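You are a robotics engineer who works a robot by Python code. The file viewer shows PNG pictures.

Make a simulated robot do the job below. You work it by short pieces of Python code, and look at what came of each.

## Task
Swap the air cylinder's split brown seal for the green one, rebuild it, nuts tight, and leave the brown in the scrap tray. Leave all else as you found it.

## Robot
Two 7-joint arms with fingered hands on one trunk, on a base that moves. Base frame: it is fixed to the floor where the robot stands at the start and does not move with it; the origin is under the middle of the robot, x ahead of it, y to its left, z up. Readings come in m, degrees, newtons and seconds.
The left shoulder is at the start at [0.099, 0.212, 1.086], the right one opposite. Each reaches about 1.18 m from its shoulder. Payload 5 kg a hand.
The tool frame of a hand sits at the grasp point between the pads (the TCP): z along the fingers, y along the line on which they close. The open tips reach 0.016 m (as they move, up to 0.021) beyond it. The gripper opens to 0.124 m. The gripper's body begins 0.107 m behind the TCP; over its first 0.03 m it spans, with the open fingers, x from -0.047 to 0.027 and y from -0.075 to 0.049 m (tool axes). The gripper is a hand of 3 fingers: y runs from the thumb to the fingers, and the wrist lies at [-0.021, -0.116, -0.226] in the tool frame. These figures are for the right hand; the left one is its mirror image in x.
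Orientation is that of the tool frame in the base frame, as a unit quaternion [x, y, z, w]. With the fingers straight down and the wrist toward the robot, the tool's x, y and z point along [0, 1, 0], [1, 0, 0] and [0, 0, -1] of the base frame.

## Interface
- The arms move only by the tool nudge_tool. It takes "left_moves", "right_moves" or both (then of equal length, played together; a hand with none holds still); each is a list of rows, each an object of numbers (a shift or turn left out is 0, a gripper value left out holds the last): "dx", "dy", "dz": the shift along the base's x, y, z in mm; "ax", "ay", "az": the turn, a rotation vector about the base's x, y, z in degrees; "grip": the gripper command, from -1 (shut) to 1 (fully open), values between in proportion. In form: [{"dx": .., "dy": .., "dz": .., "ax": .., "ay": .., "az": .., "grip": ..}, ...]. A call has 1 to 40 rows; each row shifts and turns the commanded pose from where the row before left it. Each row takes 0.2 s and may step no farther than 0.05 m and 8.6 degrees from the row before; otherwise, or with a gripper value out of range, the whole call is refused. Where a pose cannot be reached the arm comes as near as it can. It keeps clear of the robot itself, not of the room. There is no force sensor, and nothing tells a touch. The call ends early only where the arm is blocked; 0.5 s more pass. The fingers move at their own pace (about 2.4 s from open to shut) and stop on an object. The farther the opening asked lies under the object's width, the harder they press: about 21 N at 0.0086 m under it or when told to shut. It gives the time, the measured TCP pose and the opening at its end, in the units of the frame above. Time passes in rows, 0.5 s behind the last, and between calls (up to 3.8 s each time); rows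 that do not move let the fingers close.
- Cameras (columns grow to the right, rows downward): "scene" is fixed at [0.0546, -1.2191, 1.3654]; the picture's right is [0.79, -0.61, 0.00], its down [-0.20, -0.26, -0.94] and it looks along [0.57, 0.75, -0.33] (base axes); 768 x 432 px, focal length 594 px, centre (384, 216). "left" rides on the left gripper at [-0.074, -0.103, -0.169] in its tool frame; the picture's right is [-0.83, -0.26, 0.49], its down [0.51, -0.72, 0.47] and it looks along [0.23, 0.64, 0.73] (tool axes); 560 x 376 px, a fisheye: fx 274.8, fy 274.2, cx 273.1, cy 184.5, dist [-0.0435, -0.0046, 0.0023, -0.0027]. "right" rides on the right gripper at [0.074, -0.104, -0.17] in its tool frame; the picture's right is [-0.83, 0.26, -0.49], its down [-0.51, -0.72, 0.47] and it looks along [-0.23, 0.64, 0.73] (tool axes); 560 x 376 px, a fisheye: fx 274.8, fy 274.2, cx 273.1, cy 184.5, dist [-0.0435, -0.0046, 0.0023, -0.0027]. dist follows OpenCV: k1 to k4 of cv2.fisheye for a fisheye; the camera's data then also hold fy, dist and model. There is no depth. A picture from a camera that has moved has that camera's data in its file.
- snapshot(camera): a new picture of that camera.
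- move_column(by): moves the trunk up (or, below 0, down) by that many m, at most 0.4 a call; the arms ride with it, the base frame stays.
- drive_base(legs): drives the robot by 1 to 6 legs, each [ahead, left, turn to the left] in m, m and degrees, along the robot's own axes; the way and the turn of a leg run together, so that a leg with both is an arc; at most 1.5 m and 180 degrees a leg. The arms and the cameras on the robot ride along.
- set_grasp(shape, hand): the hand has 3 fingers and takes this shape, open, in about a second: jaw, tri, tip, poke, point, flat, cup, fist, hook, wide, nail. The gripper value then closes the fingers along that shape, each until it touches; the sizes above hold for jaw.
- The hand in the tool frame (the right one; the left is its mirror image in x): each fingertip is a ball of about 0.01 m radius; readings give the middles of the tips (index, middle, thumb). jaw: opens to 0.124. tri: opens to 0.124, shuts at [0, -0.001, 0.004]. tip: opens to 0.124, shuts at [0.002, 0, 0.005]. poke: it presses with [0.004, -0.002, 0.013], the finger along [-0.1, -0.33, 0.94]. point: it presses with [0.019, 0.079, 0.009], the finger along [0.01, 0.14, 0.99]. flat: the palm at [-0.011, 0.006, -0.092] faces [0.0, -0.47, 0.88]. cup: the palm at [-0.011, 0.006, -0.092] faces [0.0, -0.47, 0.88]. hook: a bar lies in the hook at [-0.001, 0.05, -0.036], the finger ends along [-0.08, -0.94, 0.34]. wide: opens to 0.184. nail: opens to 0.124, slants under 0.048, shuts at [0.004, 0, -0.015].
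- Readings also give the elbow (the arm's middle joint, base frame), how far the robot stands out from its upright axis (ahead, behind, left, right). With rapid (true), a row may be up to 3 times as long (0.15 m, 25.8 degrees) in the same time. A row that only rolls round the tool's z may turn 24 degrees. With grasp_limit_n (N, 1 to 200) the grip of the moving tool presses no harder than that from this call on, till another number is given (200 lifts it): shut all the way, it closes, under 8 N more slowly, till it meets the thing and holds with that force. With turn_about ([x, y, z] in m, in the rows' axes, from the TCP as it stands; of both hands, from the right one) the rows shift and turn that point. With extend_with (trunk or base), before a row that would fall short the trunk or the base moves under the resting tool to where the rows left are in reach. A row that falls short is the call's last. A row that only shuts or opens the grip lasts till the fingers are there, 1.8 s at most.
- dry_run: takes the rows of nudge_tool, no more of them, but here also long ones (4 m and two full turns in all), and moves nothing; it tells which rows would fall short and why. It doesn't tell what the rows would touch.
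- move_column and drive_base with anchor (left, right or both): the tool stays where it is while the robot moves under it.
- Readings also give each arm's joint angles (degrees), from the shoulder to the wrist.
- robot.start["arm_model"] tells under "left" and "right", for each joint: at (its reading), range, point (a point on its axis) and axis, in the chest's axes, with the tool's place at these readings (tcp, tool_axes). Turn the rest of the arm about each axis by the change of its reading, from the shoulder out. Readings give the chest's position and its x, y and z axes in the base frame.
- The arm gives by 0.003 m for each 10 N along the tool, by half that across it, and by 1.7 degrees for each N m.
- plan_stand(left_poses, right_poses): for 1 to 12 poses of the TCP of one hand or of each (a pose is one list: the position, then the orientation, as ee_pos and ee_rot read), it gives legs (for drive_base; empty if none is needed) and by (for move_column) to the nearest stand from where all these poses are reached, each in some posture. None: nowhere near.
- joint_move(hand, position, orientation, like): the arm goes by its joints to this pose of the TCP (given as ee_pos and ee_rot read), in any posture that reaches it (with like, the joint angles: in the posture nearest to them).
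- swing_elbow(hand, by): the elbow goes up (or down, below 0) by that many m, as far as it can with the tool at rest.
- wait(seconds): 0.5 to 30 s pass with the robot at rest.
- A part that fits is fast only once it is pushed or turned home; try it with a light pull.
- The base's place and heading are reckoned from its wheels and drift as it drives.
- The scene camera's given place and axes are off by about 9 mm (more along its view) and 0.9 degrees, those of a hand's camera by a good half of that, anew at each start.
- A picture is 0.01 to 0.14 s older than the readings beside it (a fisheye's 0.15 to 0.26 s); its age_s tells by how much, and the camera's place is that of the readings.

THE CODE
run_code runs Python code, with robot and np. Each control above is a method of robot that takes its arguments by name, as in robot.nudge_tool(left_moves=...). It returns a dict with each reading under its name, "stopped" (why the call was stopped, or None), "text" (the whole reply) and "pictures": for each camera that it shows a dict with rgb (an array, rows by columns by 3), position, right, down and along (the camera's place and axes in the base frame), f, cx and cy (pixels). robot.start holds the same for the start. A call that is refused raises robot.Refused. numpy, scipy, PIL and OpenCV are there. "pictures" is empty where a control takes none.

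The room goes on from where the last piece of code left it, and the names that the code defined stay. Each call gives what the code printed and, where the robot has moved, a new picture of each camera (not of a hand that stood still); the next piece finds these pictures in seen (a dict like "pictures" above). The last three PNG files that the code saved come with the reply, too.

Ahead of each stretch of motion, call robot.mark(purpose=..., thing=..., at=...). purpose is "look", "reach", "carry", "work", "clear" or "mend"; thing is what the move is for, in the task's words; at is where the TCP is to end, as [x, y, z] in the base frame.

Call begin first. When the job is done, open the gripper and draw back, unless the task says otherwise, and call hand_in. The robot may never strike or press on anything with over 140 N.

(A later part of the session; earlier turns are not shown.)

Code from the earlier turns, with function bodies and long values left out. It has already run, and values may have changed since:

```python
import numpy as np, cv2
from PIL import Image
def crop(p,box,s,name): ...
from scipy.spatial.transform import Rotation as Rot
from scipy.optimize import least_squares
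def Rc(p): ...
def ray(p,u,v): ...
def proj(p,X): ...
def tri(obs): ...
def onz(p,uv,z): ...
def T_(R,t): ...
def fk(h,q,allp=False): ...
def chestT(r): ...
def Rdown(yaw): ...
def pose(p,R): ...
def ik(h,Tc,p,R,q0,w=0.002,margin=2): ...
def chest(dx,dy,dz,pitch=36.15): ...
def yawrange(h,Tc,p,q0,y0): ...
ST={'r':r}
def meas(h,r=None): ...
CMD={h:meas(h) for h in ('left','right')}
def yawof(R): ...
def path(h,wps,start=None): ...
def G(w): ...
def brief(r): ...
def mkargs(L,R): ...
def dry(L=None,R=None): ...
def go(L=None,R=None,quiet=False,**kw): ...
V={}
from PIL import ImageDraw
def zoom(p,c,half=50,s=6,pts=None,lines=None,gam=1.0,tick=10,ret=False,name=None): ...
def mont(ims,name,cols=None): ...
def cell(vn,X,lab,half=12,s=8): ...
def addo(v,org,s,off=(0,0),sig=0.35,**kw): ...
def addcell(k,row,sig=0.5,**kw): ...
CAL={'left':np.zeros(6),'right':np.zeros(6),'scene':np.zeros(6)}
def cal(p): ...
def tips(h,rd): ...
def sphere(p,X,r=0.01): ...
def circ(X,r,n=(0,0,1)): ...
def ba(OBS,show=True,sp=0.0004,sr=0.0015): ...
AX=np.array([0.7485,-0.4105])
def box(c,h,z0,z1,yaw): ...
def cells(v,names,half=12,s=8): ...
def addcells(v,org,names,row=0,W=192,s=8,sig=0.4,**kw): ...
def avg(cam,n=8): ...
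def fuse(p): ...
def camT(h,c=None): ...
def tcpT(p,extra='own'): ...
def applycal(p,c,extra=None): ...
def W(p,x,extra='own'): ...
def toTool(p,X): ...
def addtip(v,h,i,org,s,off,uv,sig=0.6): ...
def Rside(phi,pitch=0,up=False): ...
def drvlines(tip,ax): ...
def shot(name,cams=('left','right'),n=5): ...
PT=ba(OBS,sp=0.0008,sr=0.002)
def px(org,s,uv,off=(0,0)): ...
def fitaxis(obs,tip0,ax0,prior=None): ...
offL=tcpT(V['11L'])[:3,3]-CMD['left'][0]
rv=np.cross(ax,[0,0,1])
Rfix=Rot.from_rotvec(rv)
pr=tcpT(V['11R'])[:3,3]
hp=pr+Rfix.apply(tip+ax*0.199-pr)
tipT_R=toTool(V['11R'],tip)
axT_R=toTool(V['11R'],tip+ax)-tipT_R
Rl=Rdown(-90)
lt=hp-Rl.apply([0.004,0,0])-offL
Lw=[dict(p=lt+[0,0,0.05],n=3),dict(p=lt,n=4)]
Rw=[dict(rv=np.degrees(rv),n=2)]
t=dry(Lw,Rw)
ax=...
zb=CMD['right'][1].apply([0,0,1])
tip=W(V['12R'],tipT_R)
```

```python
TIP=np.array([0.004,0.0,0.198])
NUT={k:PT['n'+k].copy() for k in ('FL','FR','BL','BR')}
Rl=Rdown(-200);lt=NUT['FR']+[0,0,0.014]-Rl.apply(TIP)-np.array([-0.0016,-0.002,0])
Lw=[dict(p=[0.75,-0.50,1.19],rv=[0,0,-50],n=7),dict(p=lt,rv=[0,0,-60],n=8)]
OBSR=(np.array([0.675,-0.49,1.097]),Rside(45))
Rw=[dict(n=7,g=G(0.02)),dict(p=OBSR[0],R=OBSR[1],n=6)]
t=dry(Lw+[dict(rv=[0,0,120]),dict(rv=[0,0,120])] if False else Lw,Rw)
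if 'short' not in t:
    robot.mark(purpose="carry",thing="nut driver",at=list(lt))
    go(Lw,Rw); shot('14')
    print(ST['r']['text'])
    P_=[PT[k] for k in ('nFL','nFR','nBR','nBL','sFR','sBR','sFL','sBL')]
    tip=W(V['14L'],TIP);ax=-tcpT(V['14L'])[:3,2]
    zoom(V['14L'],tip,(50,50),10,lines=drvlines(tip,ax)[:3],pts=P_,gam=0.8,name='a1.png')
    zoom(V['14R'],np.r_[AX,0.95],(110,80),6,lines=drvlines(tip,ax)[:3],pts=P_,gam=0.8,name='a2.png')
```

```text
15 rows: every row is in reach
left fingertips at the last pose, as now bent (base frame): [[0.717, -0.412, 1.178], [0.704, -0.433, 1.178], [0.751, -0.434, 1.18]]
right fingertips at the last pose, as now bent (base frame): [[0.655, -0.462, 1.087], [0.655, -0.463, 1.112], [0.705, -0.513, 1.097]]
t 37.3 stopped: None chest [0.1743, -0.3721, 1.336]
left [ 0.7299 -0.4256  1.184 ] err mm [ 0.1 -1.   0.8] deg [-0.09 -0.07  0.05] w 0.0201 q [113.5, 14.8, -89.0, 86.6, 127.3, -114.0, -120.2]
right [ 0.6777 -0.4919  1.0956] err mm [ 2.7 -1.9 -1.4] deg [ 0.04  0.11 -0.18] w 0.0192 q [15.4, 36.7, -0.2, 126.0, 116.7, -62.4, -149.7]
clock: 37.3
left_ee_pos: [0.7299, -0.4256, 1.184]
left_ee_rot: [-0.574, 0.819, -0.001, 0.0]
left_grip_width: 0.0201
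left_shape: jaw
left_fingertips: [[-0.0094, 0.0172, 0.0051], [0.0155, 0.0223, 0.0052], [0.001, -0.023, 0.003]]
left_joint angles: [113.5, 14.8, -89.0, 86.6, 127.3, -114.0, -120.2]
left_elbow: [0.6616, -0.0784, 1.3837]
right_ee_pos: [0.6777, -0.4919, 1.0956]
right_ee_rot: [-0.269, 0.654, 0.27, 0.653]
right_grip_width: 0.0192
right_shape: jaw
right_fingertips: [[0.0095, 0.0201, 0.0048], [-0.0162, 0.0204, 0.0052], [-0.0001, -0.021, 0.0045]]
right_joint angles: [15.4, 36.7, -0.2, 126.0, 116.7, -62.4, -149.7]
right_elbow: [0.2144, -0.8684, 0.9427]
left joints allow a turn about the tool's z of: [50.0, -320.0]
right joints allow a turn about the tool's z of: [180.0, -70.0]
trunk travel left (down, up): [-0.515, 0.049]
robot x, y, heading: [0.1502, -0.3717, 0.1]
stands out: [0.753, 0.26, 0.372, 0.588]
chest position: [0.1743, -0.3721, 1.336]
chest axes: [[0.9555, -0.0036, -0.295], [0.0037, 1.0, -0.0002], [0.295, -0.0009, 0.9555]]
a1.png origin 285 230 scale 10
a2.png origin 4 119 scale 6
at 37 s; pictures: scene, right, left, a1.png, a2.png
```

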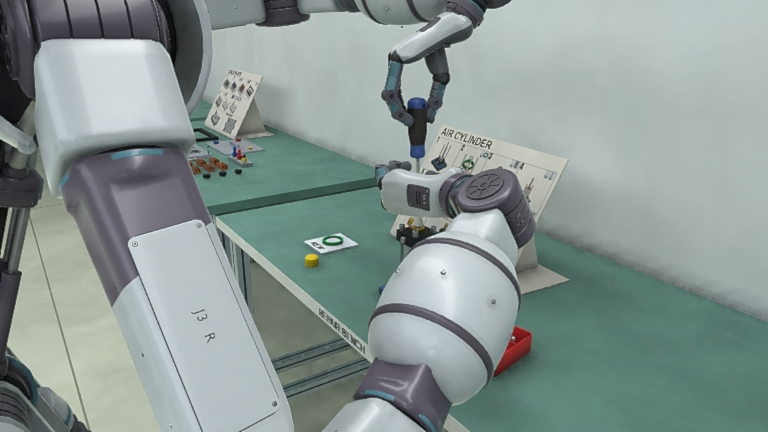

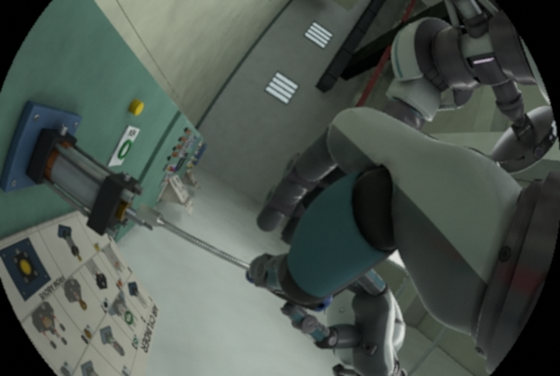

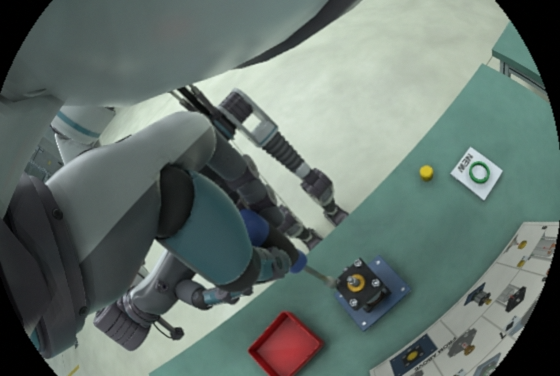

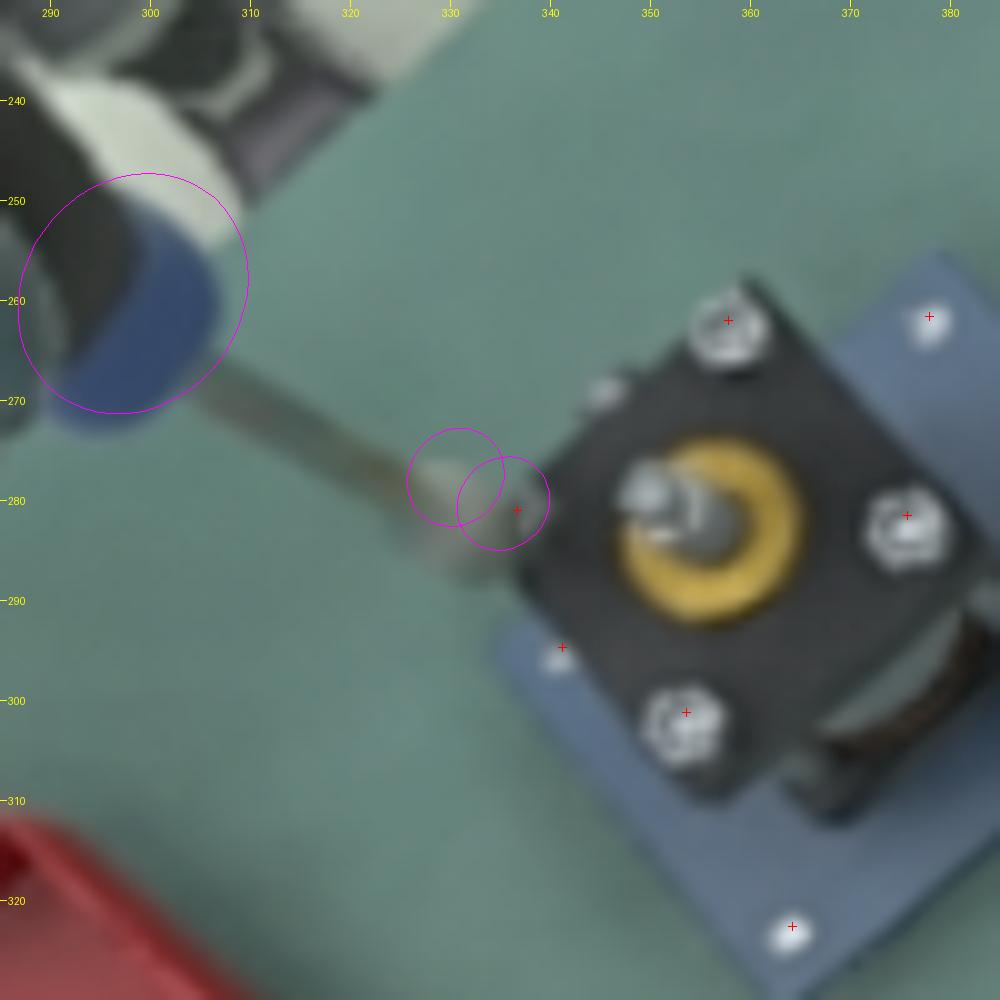

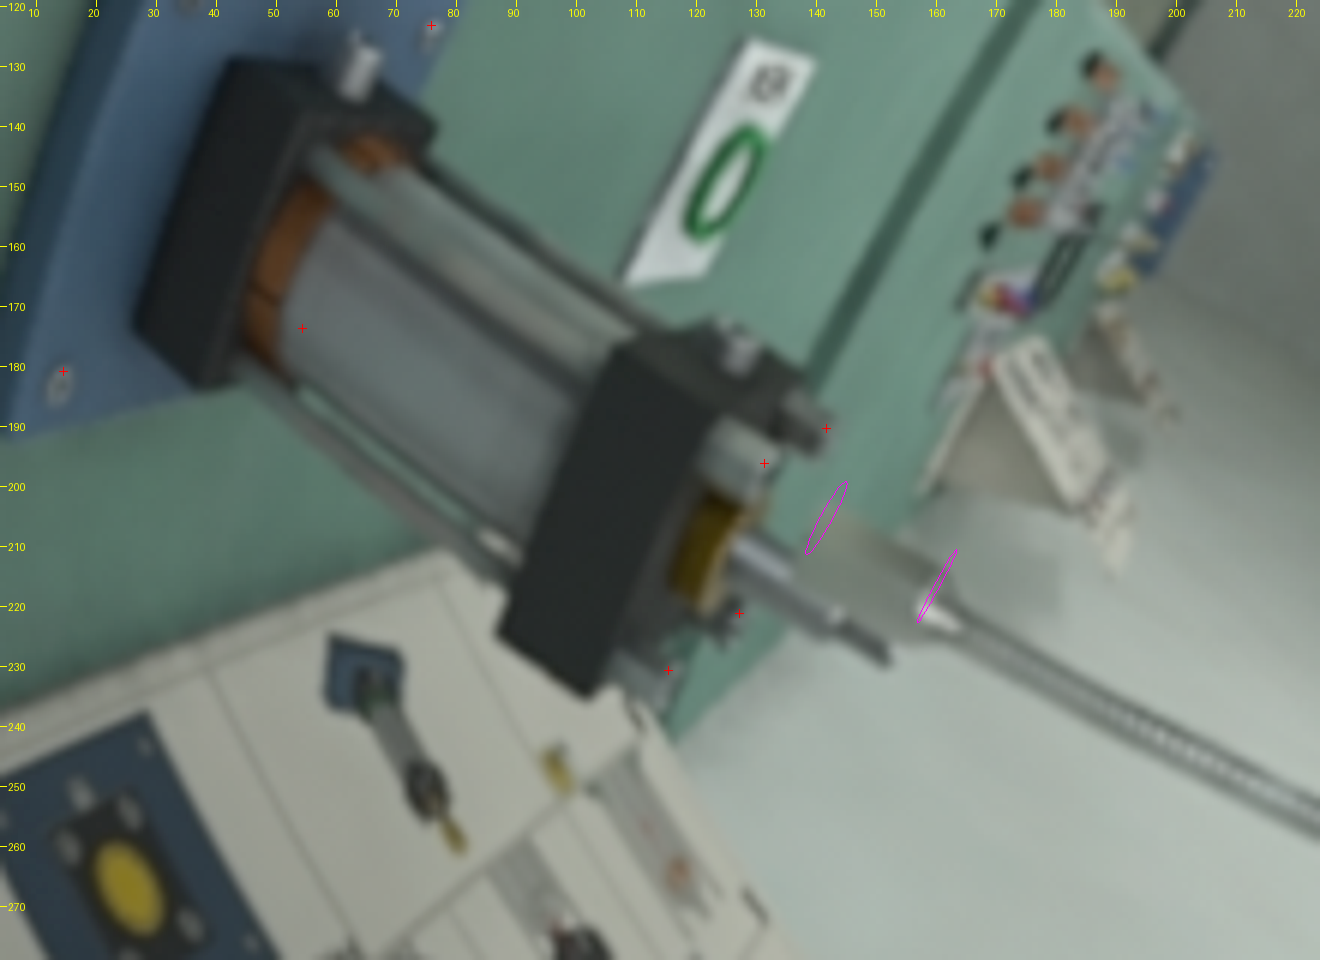

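```python
from scipy.ndimage import map_coordinates,gaussian_filter
nm=np.mean([NUT[k] for k in NUT],0)
MD=dict(cx=nm[0],cy=nm[1],yaw=np.radians(-4.3),pa=0.047,pb=0.057,z0=0.822,z1=0.834,bh=0.028,z2=0.853,hh=0.028,z3=0.939,z4=0.961)
def mR(M): return cv2.Rodrigues(np.array([0,0,M['yaw']]))[0]
def loc(x,M=None):
    M=M or MD;return np.asarray(x,float)@mR(M).T+[M['cx'],M['cy'],0]
def boxes(M,head=True):
    B=[(M['pa'],M['pb'],M['z0'],M['z1']),(M['bh'],M['bh'],M['z1'],M['z2'])]
    if head:B.append((M['hh'],M['hh'],M['z3'],M['z4']))
    return B
def edges(M,head=True):
    Pn=[];Tn=[];Id=[]
    for bi,(a,b,z0,z1) in enumerate(boxes(M,head)):
        cs=[(1,1),(1,-1),(-1,-1),(-1,1)]
        for k in range(4):
            c0,c1=cs[k],cs[(k+1)%4]
            segs=[((c0[0]*a,c0[1]*b,z1),(c1[0]*a,c1[1]*b,z1),10,0),((c0[0]*a,c0[1]*b,z0),(c1[0]*a,c1[1]*b,z0),10,1),((c0[0]*a,c0[1]*b,z0),(c0[0]*a,c0[1]*b,z1),3,2)]
            for A,B,n,ty in segs:
                A=np.array(A);B=np.array(B)
                for t in np.linspace(0.12 if n>3 else .25,0.88 if n>3 else .75,n): Pn.append(A+(B-A)*t);Tn.append((B-A)/np.linalg.norm(B-A));Id.append((bi,k,ty))
    return np.array(Pn),np.array(Tn),np.array(Id)
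def visible(M,Pl,cam,head=True,barrel=True):
    c=(cam-[M['cx'],M['cy'],0])@mR(M);d=c-Pl;d/=np.linalg.norm(d,axis=1)[:,None];vis=np.ones(len(Pl),bool)
    B=boxes(M,head)+([(0.022,0.022,M['z2'],M['z3'])] if barrel else [])
    for a,b,z0,z1 in B:
        lo=np.array([-a,-b,z0])+2e-4;hi=np.array([a,b,z1])-2e-4
        t0=(lo-Pl)/d;t1=(hi-Pl)/d;tn=np.minimum(t0,t1).max(1);tf=np.maximum(t0,t1).min(1)
        vis&=~((tf>tn)&(tf>0))
    return vis
def findedge(p,u,nrm,rng=3.0):
    if 'sm' not in p: p['sm']=np.sqrt(gaussian_filter(p['rgb'].astype(float),(0.5,0.5,0))+8)*16 if False else gaussian_filter(p['rgb'].astype(float),(0.5,0.5,0))
    ts=np.arange(-rng-0.5,rng+0.51,0.25);tg=np.stack([-nrm[:,1],nrm[:,0]],1);I=0
    for o in (-1,0,1):
        U=u[:,None,:]+nrm[:,None,:]*ts[None,:,None]+tg[:,None,:]*o
        I=I+np.stack([map_coordinates(p['sm'][...,c],[U[...,1]-.5,U[...,0]-.5],order=1,mode='nearest') for c in range(3)],-1)/3
    g=np.linalg.norm(I[:,4:]-I[:,:-4],axis=2);tt=ts[2:-2];k=g.argmax(1);ok=(k>0)&(k<g.shape[1]-1);gm=g.max(1)
    w=np.clip(g-0.7*gm[:,None],0,None)*(np.abs(tt[None]-tt[k][:,None])<1.3);off=(w*tt).sum(1)/np.maximum(w.sum(1),1e-9)
    return off,gm*ok
def edgeobs(p,M,rng=3,head=True,barrel=True,thr=6):
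    q=cal(p);Pl,Tl,Id=edges(M,head);vis=visible(M,Pl,q['position'],head,barrel)
    X=loc(Pl,M);u=proj(q,X);t=proj(q,loc(Pl+Tl*1e-3,M))-u;ln=np.linalg.norm(t,axis=1);t/=ln[:,None];n=np.stack([-t[:,1],t[:,0]],1)
    H,Wd=p['rgb'].shape[:2];vis&=(u[:,0]>5)&(u[:,0]<Wd-5)&(u[:,1]>5)&(u[:,1]<H-5)&(ln>0.25)
    if p['cam']!='scene': vis&=np.hypot(u[:,0]-273,u[:,1]-184)<278
    vis&=~((Id[:,0]==0)&(Id[:,2]==1))
    ix=np.where(vis)[0]
    # drop edges lying within 3 px of another edge
    D=np.linalg.norm(u[ix][:,None]-u[ix][None],axis=2);dif=(Id[ix][:,None]!=Id[ix][None]).any(2)
    off,g=findedge(p,u[ix],n[ix],rng);ok=(g>thr)&~((D<2.5)&dif).any(1);ix=ix[ok]
    return ix,u[ix]+n[ix]*off[ok][:,None],n[ix]
def regview(v,head=True,barrel=True,pts=None,show=True,rngs=(4,2.5,1.5)):
    p=V[v];e=p.get('extra',np.zeros(6)).copy();p['extra']=e
    for rng in rngs:
        ix,uv,n=edgeobs(p,MD,rng,head,barrel);X=loc(edges(MD,head)[0][ix])
        def f(e):
            q=applycal(p,CAL[p['cam']],e);r_=[((proj(q,X)-uv)*n).sum(1)/0.6,e/np.r_[[0.001]*3,[0.002]*3]]
            for Xp,up in (pts or []): r_.append((proj(q,Xp)-up)/0.3)
            return np.concatenate(r_)
        s=least_squares(lambda e:(lambda r_:np.r_[np.sign(r_[:len(X)])*np.sqrt(np.log1p(r_[:len(X)]**2)),r_[len(X):]])(f(e)),e,x_scale=0.001);e=s.x;p['extra']=e
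    r_=f(e)[:len(X)]*0.6
    if show: print(v,'n',len(X),'med|r|',np.round(np.median(np.abs(r_)),2),'E',np.round(e[:3]*1000,1),np.round(np.degrees(e[3:]),2))
def mlines(head=True):
    Ls=[]
    for a,b,z0,z1 in boxes(MD,head):
        for z in (z0,z1): Ls.append(loc(np.concatenate([np.linspace((c[0]*a,c[1]*b,z),(d_[0]*a,d_[1]*b,z),5) for c,d_ in zip([(1,1),(1,-1),(-1,-1),(-1,1)],[(1,-1),(-1,-1),(-1,1),(1,1)])])))
    return Ls
keys=list(MD);keys.remove('z0')
vs=['2L','3L','3R','7L','8L','8R','11L','11R','1S']
for rng in (3,2,1.5):
    EO={v:edgeobs(V[v],MD,rng) for v in vs}
    def f(x):
        M=dict(MD,**dict(zip(keys,x)));X=loc(edges(M)[0],M)
        return np.concatenate([((proj(cal(V[v]),X[EO[v][0]])-EO[v][1])*EO[v][2]).sum(1) for v in vs])
    s=least_squares(f,[MD[k] for k in keys],x_scale=0.001,loss='cauchy',f_scale=0.4);MD.update(zip(keys,s.x))
    print({k:round(float(x),4) for k,x in MD.items()},np.median(np.abs(s.fun)),len(s.fun))
regview('14L');regview('14R')
mont([zoom(V['14L'],np.r_[AX,0.9],(50,50),8,lines=mlines(),pts=P_,gam=0.8),zoom(V['14R'],np.r_[AX,0.9],(80,80),5,lines=mlines(),pts=P_,gam=0.8)],'a1.png')
```

```text
{'cx': 0.7493, 'cy': -0.4109, 'yaw': -0.0712, 'pa': 0.0496, 'pb': 0.0596, 'z0': 0.822, 'z1': 0.8334, 'bh': 0.0277, 'z2': 0.8573, 'hh': 0.0288, 'z3': 0.9389, 'z4': 0.961} 0.3248219906524866 710
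{'cx': 0.7494, 'cy': -0.4109, 'yaw': -0.072, 'pa': 0.0496, 'pb': 0.0597, 'z0': 0.822, 'z1': 0.8335, 'bh': 0.0279, 'z2': 0.8575, 'hh': 0.0288, 'z3': 0.9389, 'z4': 0.961} 0.30877559405840754 734
{'cx': 0.7494, 'cy': -0.4109, 'yaw': -0.0719, 'pa': 0.0496, 'pb': 0.0597, 'z0': 0.822, 'z1': 0.8336, 'bh': 0.0279, 'z2': 0.8575, 'hh': 0.0288, 'z3': 0.9389, 'z4': 0.9609} 0.29504992026487403 725
14L n 58 med|r| 0.35 E [-0.7  1.   1.4] [ 0.06 -0.02  0.02]
14R n 110 med|r| 0.35 E [-1.7  1.2 -0.6] [ 0.   -0.02  0.04]
at 37 s; pictures: a1.png
```

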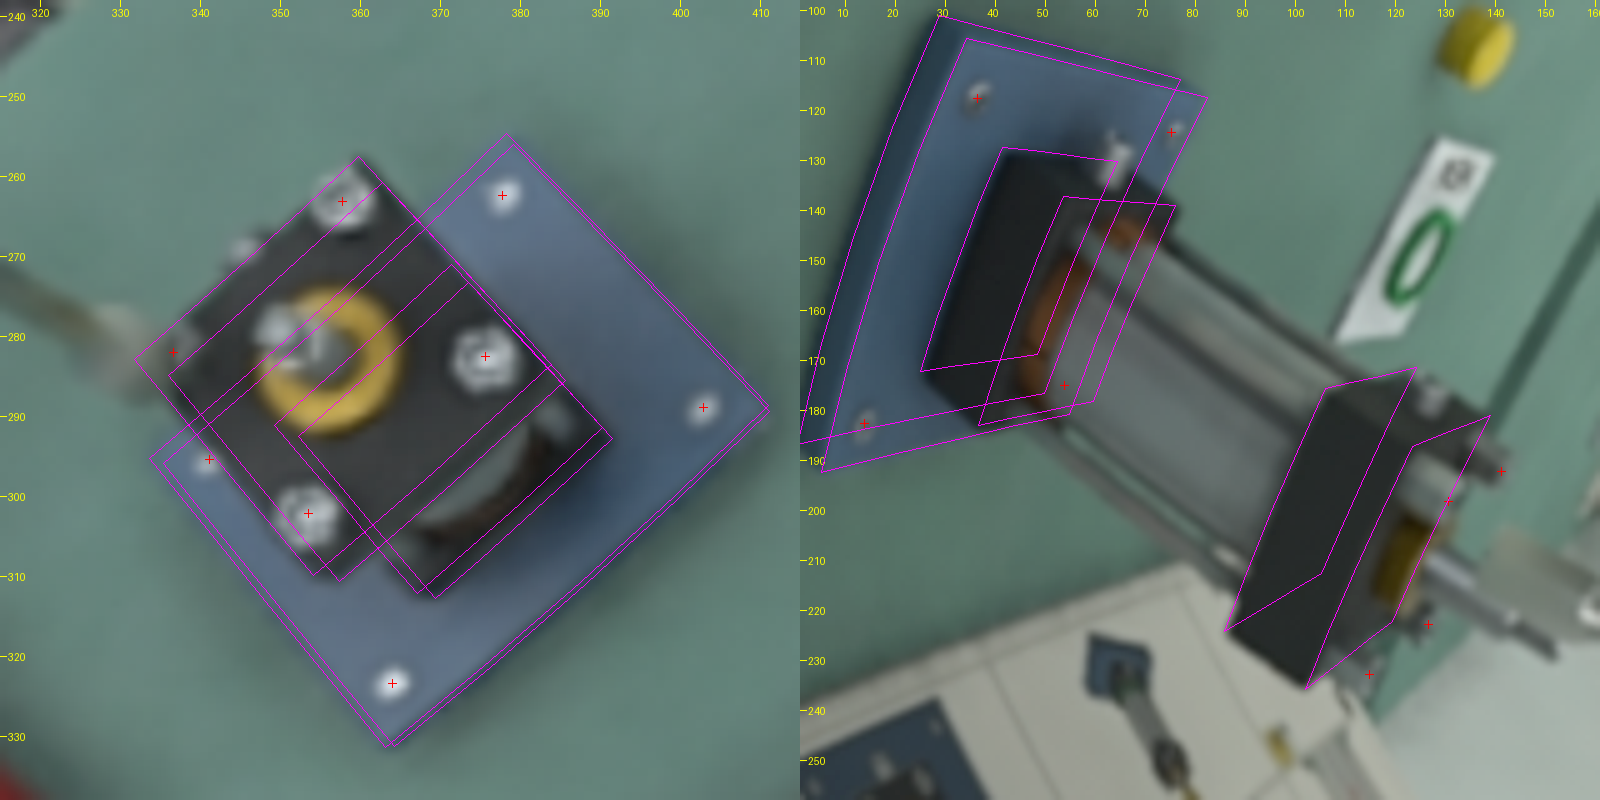

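```python
MD['z2']=0.856;MD['bh']=0.0285
def vview(p,X,hw=30,hh=30,s=10,gam=0.8,pts=None,lines=None,up=(0,0,1),tick=5,stretch=False,lab=None):
    p=V[p] if isinstance(p,str) else p
    q=cal(p);X=np.array(X,float);d=X-q['position'];D=np.linalg.norm(d);d/=D
    rt=np.cross(d,up);rt/=np.linalg.norm(rt);upv=np.cross(rt,d)
    xs=(np.arange(2*hw*s)+.5)/s-hw;ys=hh-(np.arange(2*hh*s)+.5)/s
    Gd=X+xs[None,:,None]*rt/1000+ys[:,None,None]*upv/1000;u=proj(q,Gd).astype(np.float32)-.5
    a=cv2.remap(p['rgb'].astype(np.float32),u[...,0],u[...,1],cv2.INTER_CUBIC).clip(0,255)/255
    if stretch: lo,hi=np.percentile(a,[0.5,99.5]);a=((a-lo)/(hi-lo)).clip(0,1)
    im=Image.fromarray((255*a**gam).astype(np.uint8));dr=ImageDraw.Draw(im)
    def pj(Y):
        w=np.asarray(Y,float)-q['position'];k=D/(w@d)*1000;return np.stack([((w@rt)*k+hw)*s,(hh-(w@upv)*k)*s],-1)
    for x in range(-(hw//tick)*tick,hw+1,tick): dr.line([((x+hw)*s,0),((x+hw)*s,6)],fill=(255,255,0));dr.text(((x+hw)*s-5,7),str(x),fill=(255,255,0))
    for y in range(-(hh//tick)*tick,hh+1,tick): dr.line([(0,(hh-y)*s),(6,(hh-y)*s)],fill=(255,255,0));dr.text((8,(hh-y)*s-5),str(y),fill=(255,255,0))
    for Y in (pts if pts is not None else []):
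        u=pj(Y);dr.line([(u[0]-4,u[1]),(u[0]+4,u[1])],fill=(255,0,0));dr.line([(u[0],u[1]-4),(u[0],u[1]+4)],fill=(255,0,0))
    for Ln in (lines or []): dr.line([tuple(a_) for a_ in pj(Ln)],fill=(255,0,255))
    dr.text((20,im.height-14),'%s right=(%.2f,%.2f) elev %.0f D %.3f'%(lab or '',rt[0],rt[1],np.degrees(np.arcsin(-d[2])),D),fill=(255,255,0))
    im.geo=(q,X,rt,upv,hw,hh,s);return im
def vray(im,x,y):
    q,X,rt,upv,hw,hh,s=im.geo;Y=X+((x/s-hw)*rt+(hh-y/s)*upv)/1000;return proj(q,Y)
def rodobs(v,tip,ax,ss,r,rng=0.007):
    """centre of a rod of radius r across its picture at stations ss"""
    p=V[v];q=cal(p);sm=gaussian_filter(p['rgb'].astype(float),(0.4,0.4,0));out=[]
    ts=np.arange(-rng-r-0.002,rng+r+0.002,0.0001)
    for s_ in ss:
        X=tip+ax*s_;n=np.cross(X-q['position'],ax);n/=np.linalg.norm(n)
        U=proj(q,X+ts[None,:,None]*n+np.linspace(-0.006,0.006,7)[:,None,None]*ax)
        I=np.stack([map_coordinates(sm[...,c],[U[...,1]-.5,U[...,0]-.5],order=3,mode='nearest') for c in range(3)],-1).mean(0)
        I[:,0]=I[:,0]; J=np.c_[I.mean(1),3*(I[:,0]-I[:,1]),2*(I[:,2]-I[:,1])]
        g=np.linalg.norm(J[10:]-J[:-10],axis=1);t=ts[5:-5];k=int(round(2*r/0.0001));sc=np.sqrt(g[k:]*g[:-k]);tc=(t[k:]+t[:-k])/2
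        j=sc.argmax();w=np.clip(sc-0.75*sc[j],0,None)*(np.abs(tc-tc[j])<0.0015);o=(w*tc).sum()/w.sum()
        out.append((s_,o,sc[j],proj(q,X+o*n)))
    return out
tip=W(V['14L'],TIP);ax=-tcpT(V['14L'])[:3,2]
for v,ss in (('14L',np.arange(0.04,0.085,0.008)),('14R',np.arange(0.035,0.12,0.01))):
    print(v,[(round(a,3),round(b*1000,1),round(c)) for a,b,c,_ in rodobs(v,tip,ax,ss,0.0033)])
vl=[np.array([NUT['FR']+[0,0,z] for z in (-0.01,0.12)])]
mont([vview('14L',NUT['FR']+[0,0,0.03],30,40,9,lines=vl,pts=[NUT['FR']],stretch=True),vview('14R',NUT['FR']+[0,0,0.02],30,40,9,lines=vl,pts=[NUT['FR']],stretch=True)],'a1.png')
```

```text
14L [(np.float64(0.04), np.float64(-4.9), 16), (np.float64(0.048), np.float64(-4.9), 17), (np.float64(0.056), np.float64(-4.8), 17), (np.float64(0.064), np.float64(-4.8), 16), (np.float64(0.072), np.float64(-4.8), 17), (np.float64(0.08), np.float64(-4.7), 19)]
14R [(np.float64(0.035), np.float64(2.9), 20), (np.float64(0.045), np.float64(2.8), 25), (np.float64(0.055), np.float64(2.7), 28), (np.float64(0.065), np.float64(2.4), 28), (np.float64(0.075), np.float64(2.1), 26), (np.float64(0.085), np.float64(2.0), 24), (np.float64(0.095), np.float64(1.9), 27), (np.float64(0.105), np.float64(1.6), 25), (np.float64(0.115), np.float64(1.5), 18)]
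at 37 s; pictures: a1.png
```

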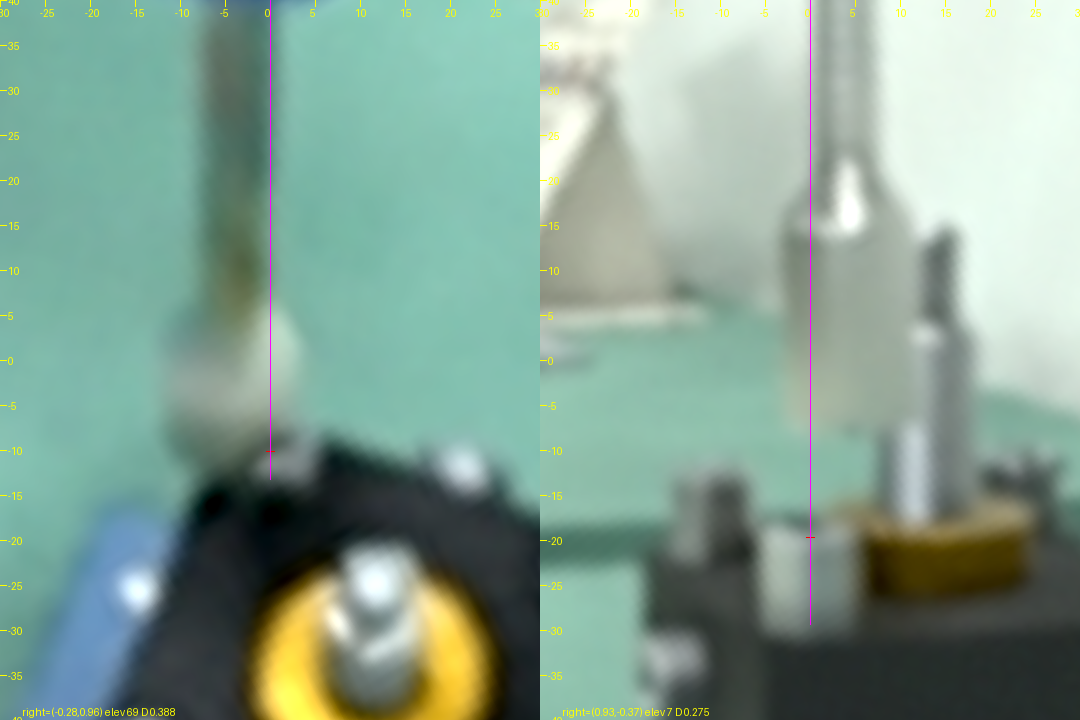

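```python
DAX=np.array([0,0,-1.])
def drvfit(name,ztip=None,show=True):
    global TIP,DAX
    vl,vr=name+'L',name+'R'
    tip=W(V[vl],TIP);ax=W(V[vl],TIP+DAX)-tip;ob=[]
    for v,ss,sg in ((vl,np.arange(0.04,0.085,0.008),0.35),(vr,np.arange(0.035,0.12,0.01),0.35)):
        o=rodobs(v,tip,ax,ss,0.0034);med=np.median([a[1] for a in o])
        ob+=[(v,a[3],None,sg) for a in o if abs(a[1]-med)<0.0015]
    gc=W(V[vl],[0.0055,-0.0003,0.004]);z=ztip or tip[2]
    def prior(t,a):
        y=t+a*((gc[2]-t[2])/a[2]);return list((y-gc)[:2]/0.0015)+[(t[2]-z)/0.0002]
    tip,ax=fitaxis(ob,tip,ax,prior)
    TIP=toTool(V[vl],tip);DAX=toTool(V[vl],tip+ax)-TIP
    print('tip',tip,'ax',ax,'TIP',TIP,'DAX',DAX,'grip',TIP+DAX*0.194)
    return tip,ax
tip,ax=drvfit('14',NUT['FR'][2]+0.0128)
print((tip-NUT['FR'])*1000, (tcpT(V['14L'])[:3,3]-CMD['left'][0])*1000)
```

```text
res [ 0.7  0.3  0.1 -0.1 -0.5 -0.6 -0.2  0.1  0.4  0.  -0.2  0.   0.1 -0.1
 -0.5  0.1 -0.3 -0.1 -0.1  0.1 -0.5 -0.6  0. ] sd [0.5 0.6 0.2 5.7 8.7]
tip [ 0.7303 -0.4344  0.984 ] ax [-0.0156  0.0191  0.9997] TIP [ 0.009  -0.0035  0.2003] DAX [-0.0123  0.0186 -0.9998] grip [0.0066 0.0001 0.0064]
[ 3.3982 -4.1062 12.8002] [-0.2731  0.0114  1.1046]
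at 37 s; pictures: none, as the robot has not moved
```

```python
OFF=np.array([-0.0005,-0.0003,0.0008])
def drvpose(t,psi):
    c=np.cross(DAX/np.linalg.norm(DAX),[0,0,-1.]);R=Rdown(psi)*Rot.from_rotvec(c)
    return np.array(t)-R.apply(TIP)-OFF,R
DS=dict(t=None,psi=-200)
def dwp(t,psi,n=None,v=25,w=8.2):
    t0=DS['t'];p0=DS['psi'];t=np.array(t,float)
    if t0 is None: t0=t
    n=n or max(1,int(np.ceil(max(np.linalg.norm(t-t0)*1000/v,abs(psi-p0)/w))))
    out=[]
    for i in range(1,n+1):
        p,R=drvpose(t0+(t-t0)*i/n,p0+(psi-p0)*i/n);out.append(dict(p=p,R=R,n=1))
    DS.update(t=t,psi=psi);return out
def look(name,k,dz=0.01,fn='a1.png',reg=True,s=11):
    shot(name)
    if reg:
        regview(name+'L');regview(name+'R')
    X=NUT[k];vl=[np.array([X+[0,0,z] for z in (-0.01,0.1)])]
    mont([vview(name+'L',X+[0,0,dz+0.01],25,30,s,lines=vl,pts=[X],stretch=True,lab=name),vview(name+'R',X+[0,0,dz],25,30,s,lines=vl,pts=[X],stretch=True,lab=name)],fn)
    tip=W(V[name+'L'],TIP);ax=W(V[name+'L'],TIP+DAX)-tip
    print('tip by left pose',np.round((tip-X)*1000,1),'ax',ax)
    A=[];b=[]
    for v,ss in ((name+'L',np.arange(0.04,0.085,0.008)),(name+'R',np.arange(0.035,0.12,0.01))):
        o=rodobs(v,tip,ax,ss,0.0034);q=cal(V[v]);n=np.cross(tip-q['position'],ax);n/=np.linalg.norm(n)
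        ss_=np.array([a[0] for a in o]);oo=np.array([a[1] for a in o]);ok=np.abs(oo-np.median(oo))<0.0012
        e=np.mean(oo[ok]*0.194/(0.194-ss_[ok]));print(v,np.round(oo*1000,1))
        A.append(n[:2]);b.append(e)
    dxy=np.linalg.lstsq(np.r_[A,np.eye(2)*0.05],np.r_[b,0,0],rcond=None)[0]
    err=(tip-X)[:2]+dxy
    print('tip off by shaft (mm)',np.round(err*1000,1),'in-hand part',np.round(dxy*1000,1),'cond',round(abs(np.linalg.det(A)),2))
    return err
robot.mark(purpose="reach",thing="nut",at=list(drvpose(NUT['FR'],-200)[0]))
go(dwp(NUT['FR']+[0,0,0.003],-200,n=1)+[dict(n=1)])
err=look('15','FR')
```

```text
t 38.2 stopped: None chest [0.1725, -0.3725, 1.3363]
left [ 0.7286 -0.4262  1.1741] err mm [-1.2 -2.2  0.3] deg [-0.12 -0.26 -0.11] w 0.0201 q [114.0, 14.2, -91.4, 86.1, 128.0, -113.3, -121.0]
right [ 0.6774 -0.4915  1.0954] err mm [ 2.4 -1.5 -1.6] deg [ 0.04  0.11 -0.18] w 0.0192 q [15.2, 36.6, -0.3, 125.9, 116.6, -62.5, -149.8]
15L n 69 med|r| 0.23 E [0.9 1.3 1. ] [ 0.07 -0.12  0.01]
15R n 101 med|r| 0.35 E [-1.   1.3  0.1] [-0.   -0.05  0.05]
tip by left pose [ 1.4 -0.4  3.3] ax [-0.0069  0.0006  1.    ]
15L [-0.2 -0.1 -0.1 -0.2 -0.3 -0.4]
15R [0.2 0.2 0.2 0.2 0.1 0.2 0.2 0.2 0.2]
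tip off by shaft (mm) [ 1.7 -0.7] in-hand part [ 0.2 -0.3] cond 0.81
at 38 s; pictures: scene, left, a1.png
```

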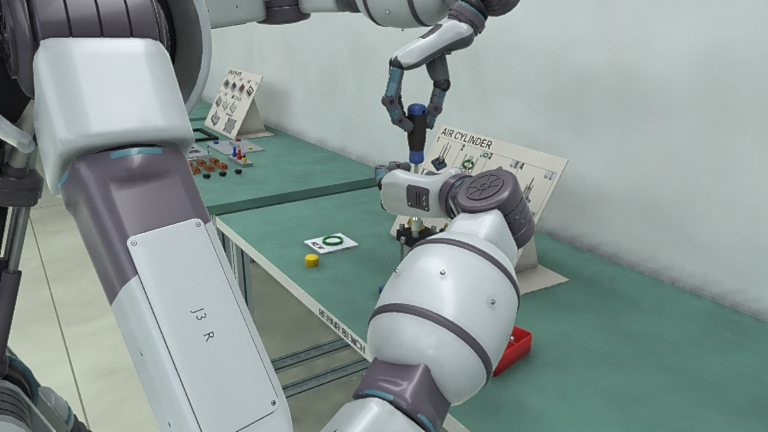

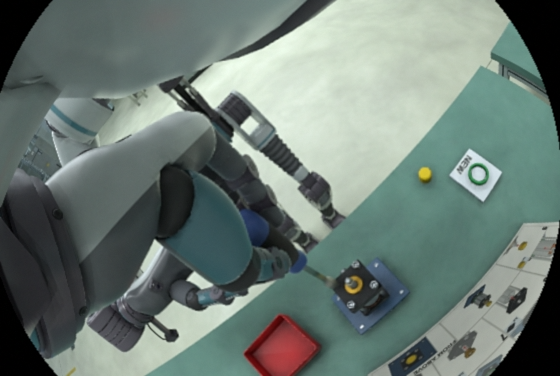

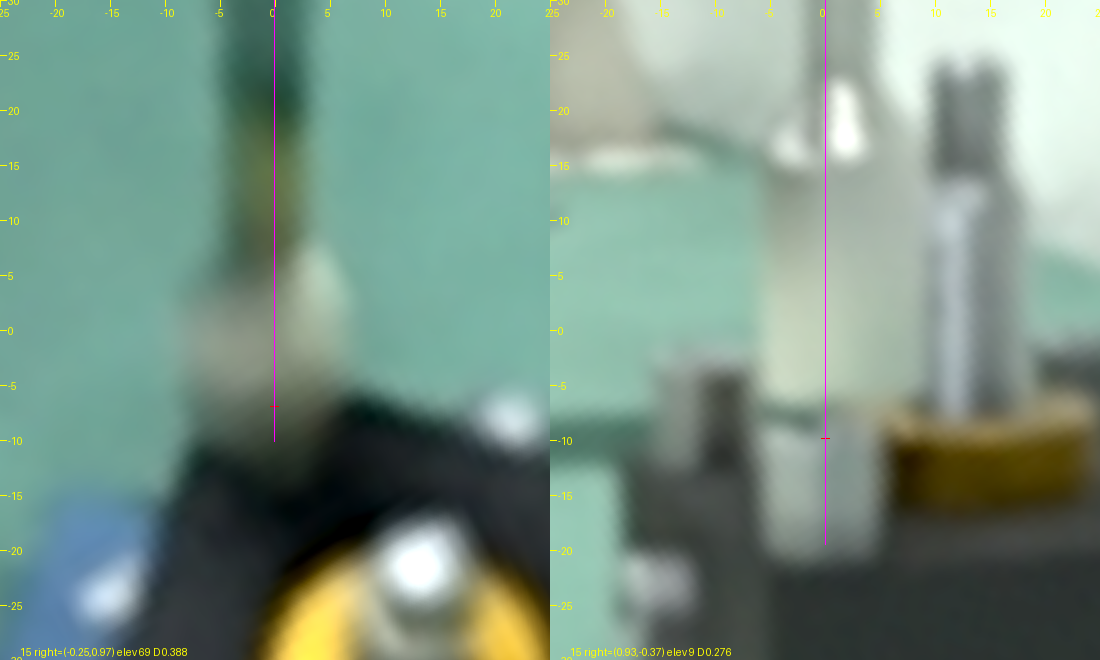

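```python
COR={k:np.zeros(3) for k in NUT}
COR['FR'][:2]-=err
N=NUT['FR']+COR['FR']
robot.mark(purpose="work",thing="nut",at=list(drvpose(N,-200)[0]))
go(dwp(N+[0,0,0.002],-200,n=1)+dwp(N+[0,0,-0.003],-200,n=3))
err=look('16','FR')
```

```text
t 39.4 stopped: None chest [0.1717, -0.3734, 1.3359]
left [ 0.7276 -0.425   1.1702] err mm [-0.5 -1.7  2.4] deg [-0.18 -0.17 -0.04] w 0.0207 q [119.1, 13.8, -98.8, 86.2, 132.1, -108.8, -124.9]
right [ 0.6756 -0.4925  1.0953] err mm [ 0.6 -2.5 -1.7] deg [-0.02  0.26 -0.18] w 0.0192 q [15.2, 36.6, -0.3, 125.8, 116.6, -62.5, -149.9]
16L n 61 med|r| 0.36 E [0.5 1.  1.3] [ 0.07 -0.12  0.01]
16R n 101 med|r| 0.44 E [-0.6  1.2  0. ] [ 0.03 -0.07  0.03]
tip by left pose [-0.2  0.2 -0.5] ax [-0.0054  0.0011  1.    ]
16L [-2.3 -2.  -1.9 -1.9 -2.  -1.8]
16R [0.3 0.3 0.4 0.5 0.5 0.4 0.3 0.2 0. ]
tip off by shaft (mm) [-0.9 -2.9] in-hand part [-0.7 -3.2] cond 0.81
at 39 s; pictures: scene, left, a1.png
```

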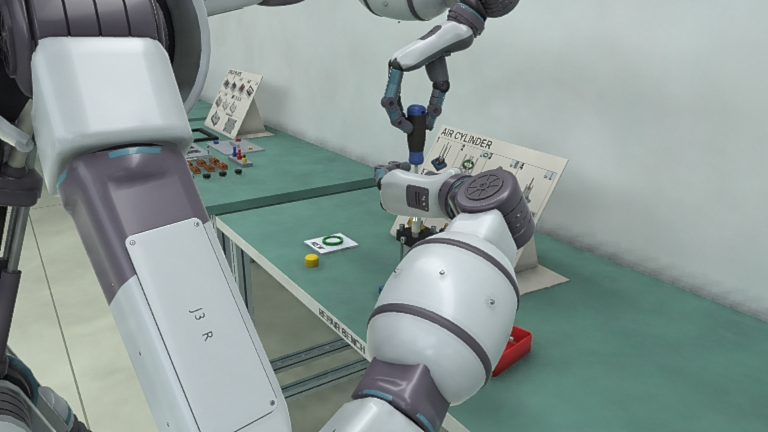

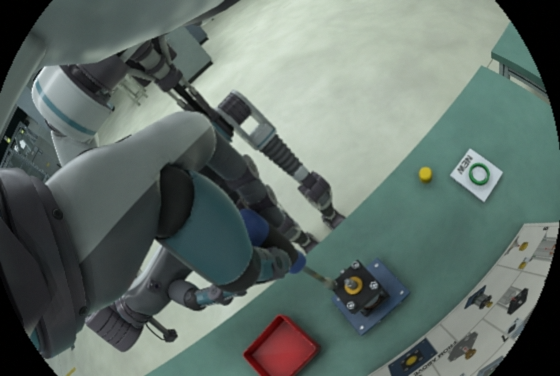

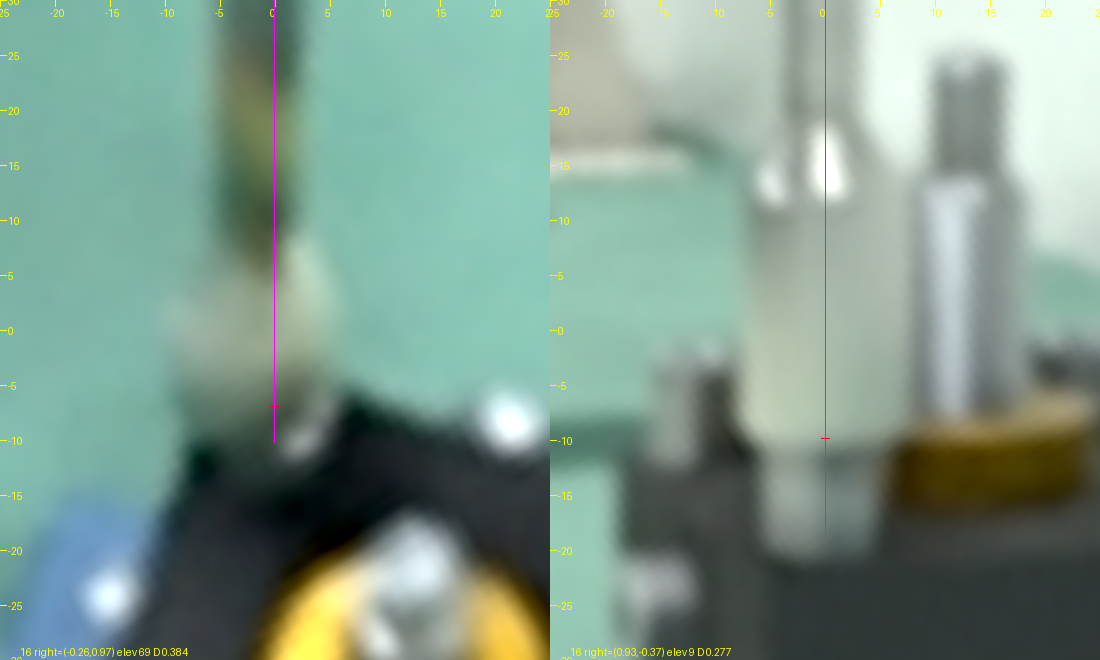

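```python
robot.mark(purpose="mend",thing="nut",at=list(drvpose(N,-200)[0]))
go(dwp(N+[0,0,0.002],-200,n=2)+[dict(n=2)])
err=look('17','FR')
print(ST['r']['left_fingertips'])
```

```text
t 40.3 stopped: None chest [0.1731, -0.3731, 1.3368]
left [ 0.7288 -0.4252  1.1717] err mm [ 0.7 -1.9 -1.1] deg [-0.09 -0.1  -0.04] w 0.0206 q [119.1, 13.8, -98.6, 86.3, 132.1, -108.9, -124.7]
right [ 0.6777 -0.4916  1.0958] err mm [ 2.7 -1.6 -1.2] deg [-0.02  0.26 -0.18] w 0.0192 q [15.2, 36.6, -0.3, 125.9, 116.6, -62.5, -149.8]
17L n 71 med|r| 0.23 E [-0.2  2.   1.4] [ 0.11 -0.07  0.  ]
17R n 102 med|r| 0.36 E [-2.   1.  -1.2] [-0.01  0.    0.05]
tip by left pose [0.2 0.  1.1] ax [-0.0047 -0.001   1.    ]
17L [-1.  -0.9 -0.8 -0.7 -0.8 -0.9]
17R [-0.3 -0.3 -0.3 -0.3 -0.4 -0.5 -0.5 -0.5 -0.5]
tip off by shaft (mm) [-1.2 -1.6] in-hand part [-1.4 -1.7] cond 0.81
[[-0.0094, 0.0172, 0.0051], [0.0167, 0.0209, 0.005], [-0.0014, -0.023, 0.0028]]
at 40 s; pictures: scene, a1.png
```

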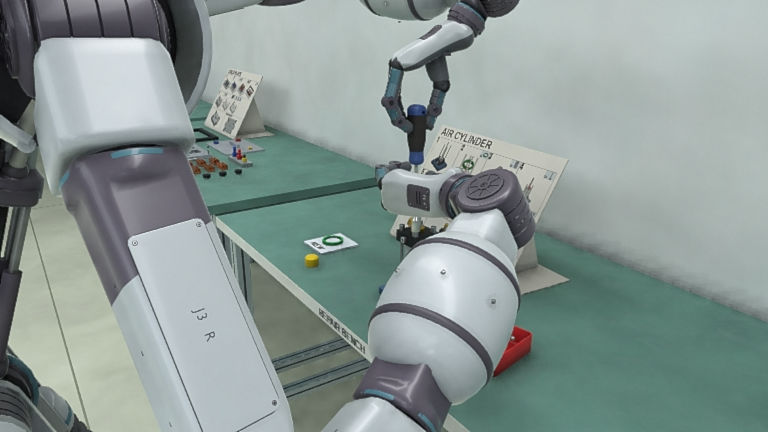

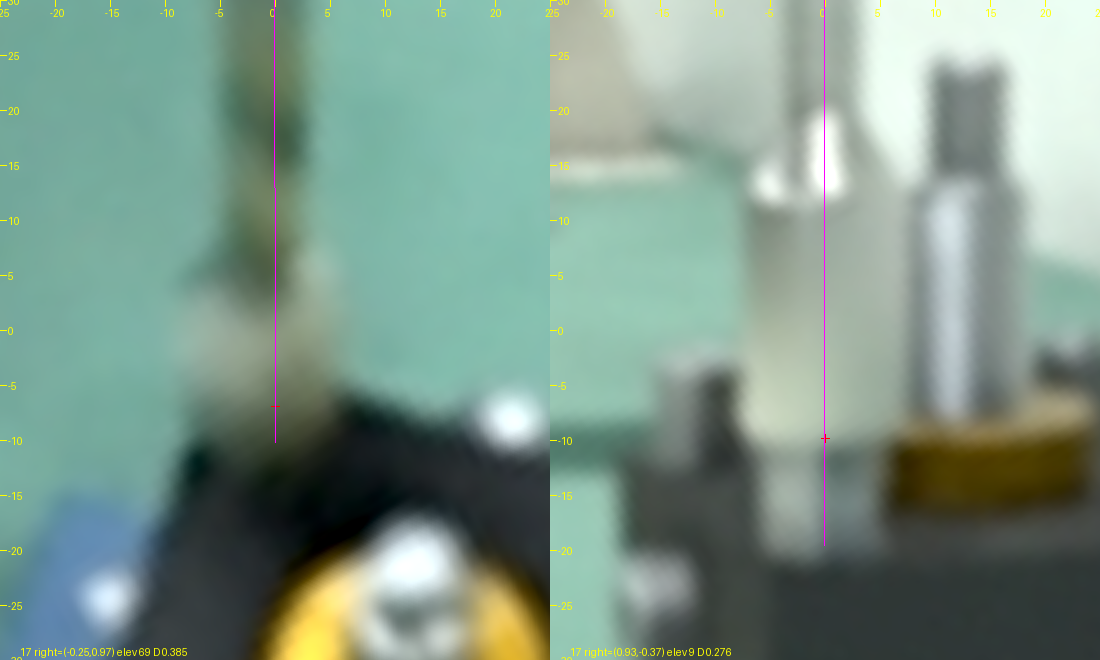

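```python
def updtip(name,dxy):
    global TIP,DAX
    T=tcpT(V[name+'L']);g=TIP+DAX*0.194;TIP=TIP+T[:3,:3].T@np.r_[dxy,0];DAX=(g-TIP)/np.linalg.norm(g-TIP);print('TIP',TIP,'DAX',DAX)
updtip('17',[-0.0014,-0.0017])
go(dwp(N+[0,0,0.004],-200,n=2)+[dict(n=2)])
err=look('18','FR')
```

```text
TIP [ 0.0111 -0.0028  0.2003] DAX [-0.023   0.0148 -0.9996]
t 41.3 stopped: None chest [0.1731, -0.3731, 1.3369]
left [ 0.7294 -0.4265  1.1745] err mm [ 1.3 -3.2 -0.4] deg [-0.17 -0.09 -0.11] w 0.0206 q [119.3, 13.7, -98.6, 86.3, 132.0, -109.2, -124.4]
right [ 0.6778 -0.4915  1.0957] err mm [ 2.8 -1.5 -1.3] deg [-0.02  0.26 -0.18] w 0.0192 q [15.2, 36.6, -0.3, 125.9, 116.6, -62.5, -149.8]
18L n 72 med|r| 0.3 E [0.1 1.5 1.1] [ 0.08 -0.09 -0.  ]
18R n 103 med|r| 0.36 E [-2.1  1.1 -0.6] [-0.01  0.01  0.04]
tip by left pose [0.  0.1 3.4] ax [-0.0027  0.001   1.    ]
18L [-0.6 -0.5 -0.3 -0.3 -0.4 -0.4]
18R [ 0.4  0.3  0.3  0.3  0.2  0.1  0.  -0.1 -0.2]
tip off by shaft (mm) [-0.1 -0.5] in-hand part [-0.1 -0.6] cond 0.81
at 41 s; pictures: scene, a1.png
```

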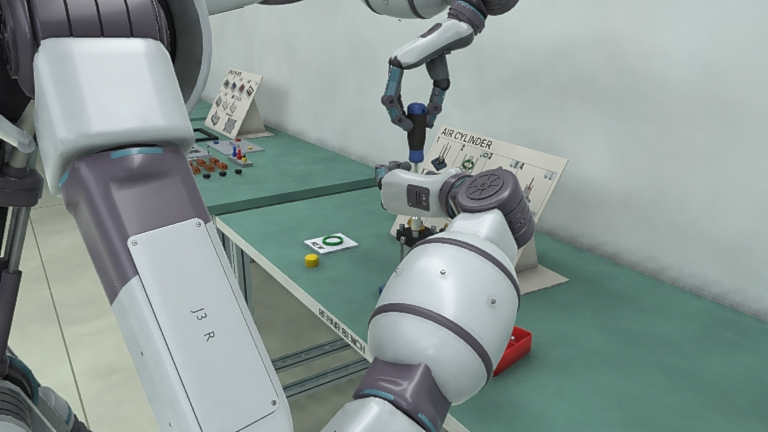

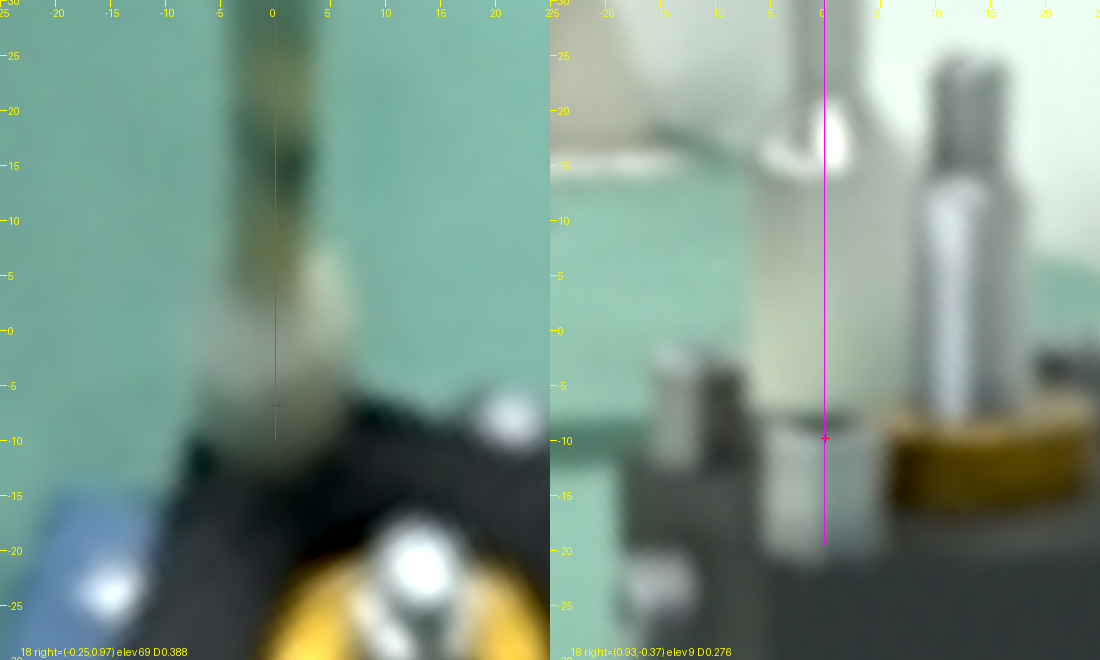

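```python
COR['FR'][1]+=0.0004;N=NUT['FR']+COR['FR']
robot.mark(purpose="work",thing="nut",at=list(drvpose(N,-170)[0]))
go(dwp(N+[0,0,-0.0008],-195,n=2)+dwp(N+[0,0,-0.0012],-170,n=6))
err=look('19','FR')
```

```text
t 43.3 stopped: None chest [0.1734, -0.3747, 1.3369]
left [ 0.7242 -0.4261  1.1687] err mm [-0.6 -3.6 -1. ] deg [ 0.14 -0.05 -0.51] w 0.0207 q [119.4, 19.4, -100.0, 88.6, 138.5, -94.4, -102.5]
right [ 0.6778 -0.4917  1.0955] err mm [ 2.8 -1.7 -1.5] deg [-0.02  0.26 -0.18] w 0.0192 q [15.1, 36.5, -0.4, 125.8, 116.6, -62.5, -149.9]
19L n 48 med|r| 0.29 E [0.5 2.6 0.6] [ 0.18 -0.09  0.02]
19R n 97 med|r| 0.37 E [-1.6  1.4  0. ] [ 0.01 -0.02  0.06]
tip by left pose [-1.7  1.8 -2.3] ax [-0.0017 -0.0052  1.    ]
19L [-2.8 -2.5 -2.5 -2.4 -2.5 -2.4]
19R [8.3 2.  2.  2.1 2.1 1.9 1.8 1.7 1.5]
tip off by shaft (mm) [ 0.8 -0.8] in-hand part [ 2.5 -2.6] cond 0.43
at 43 s; pictures: scene, left, a1.png
```

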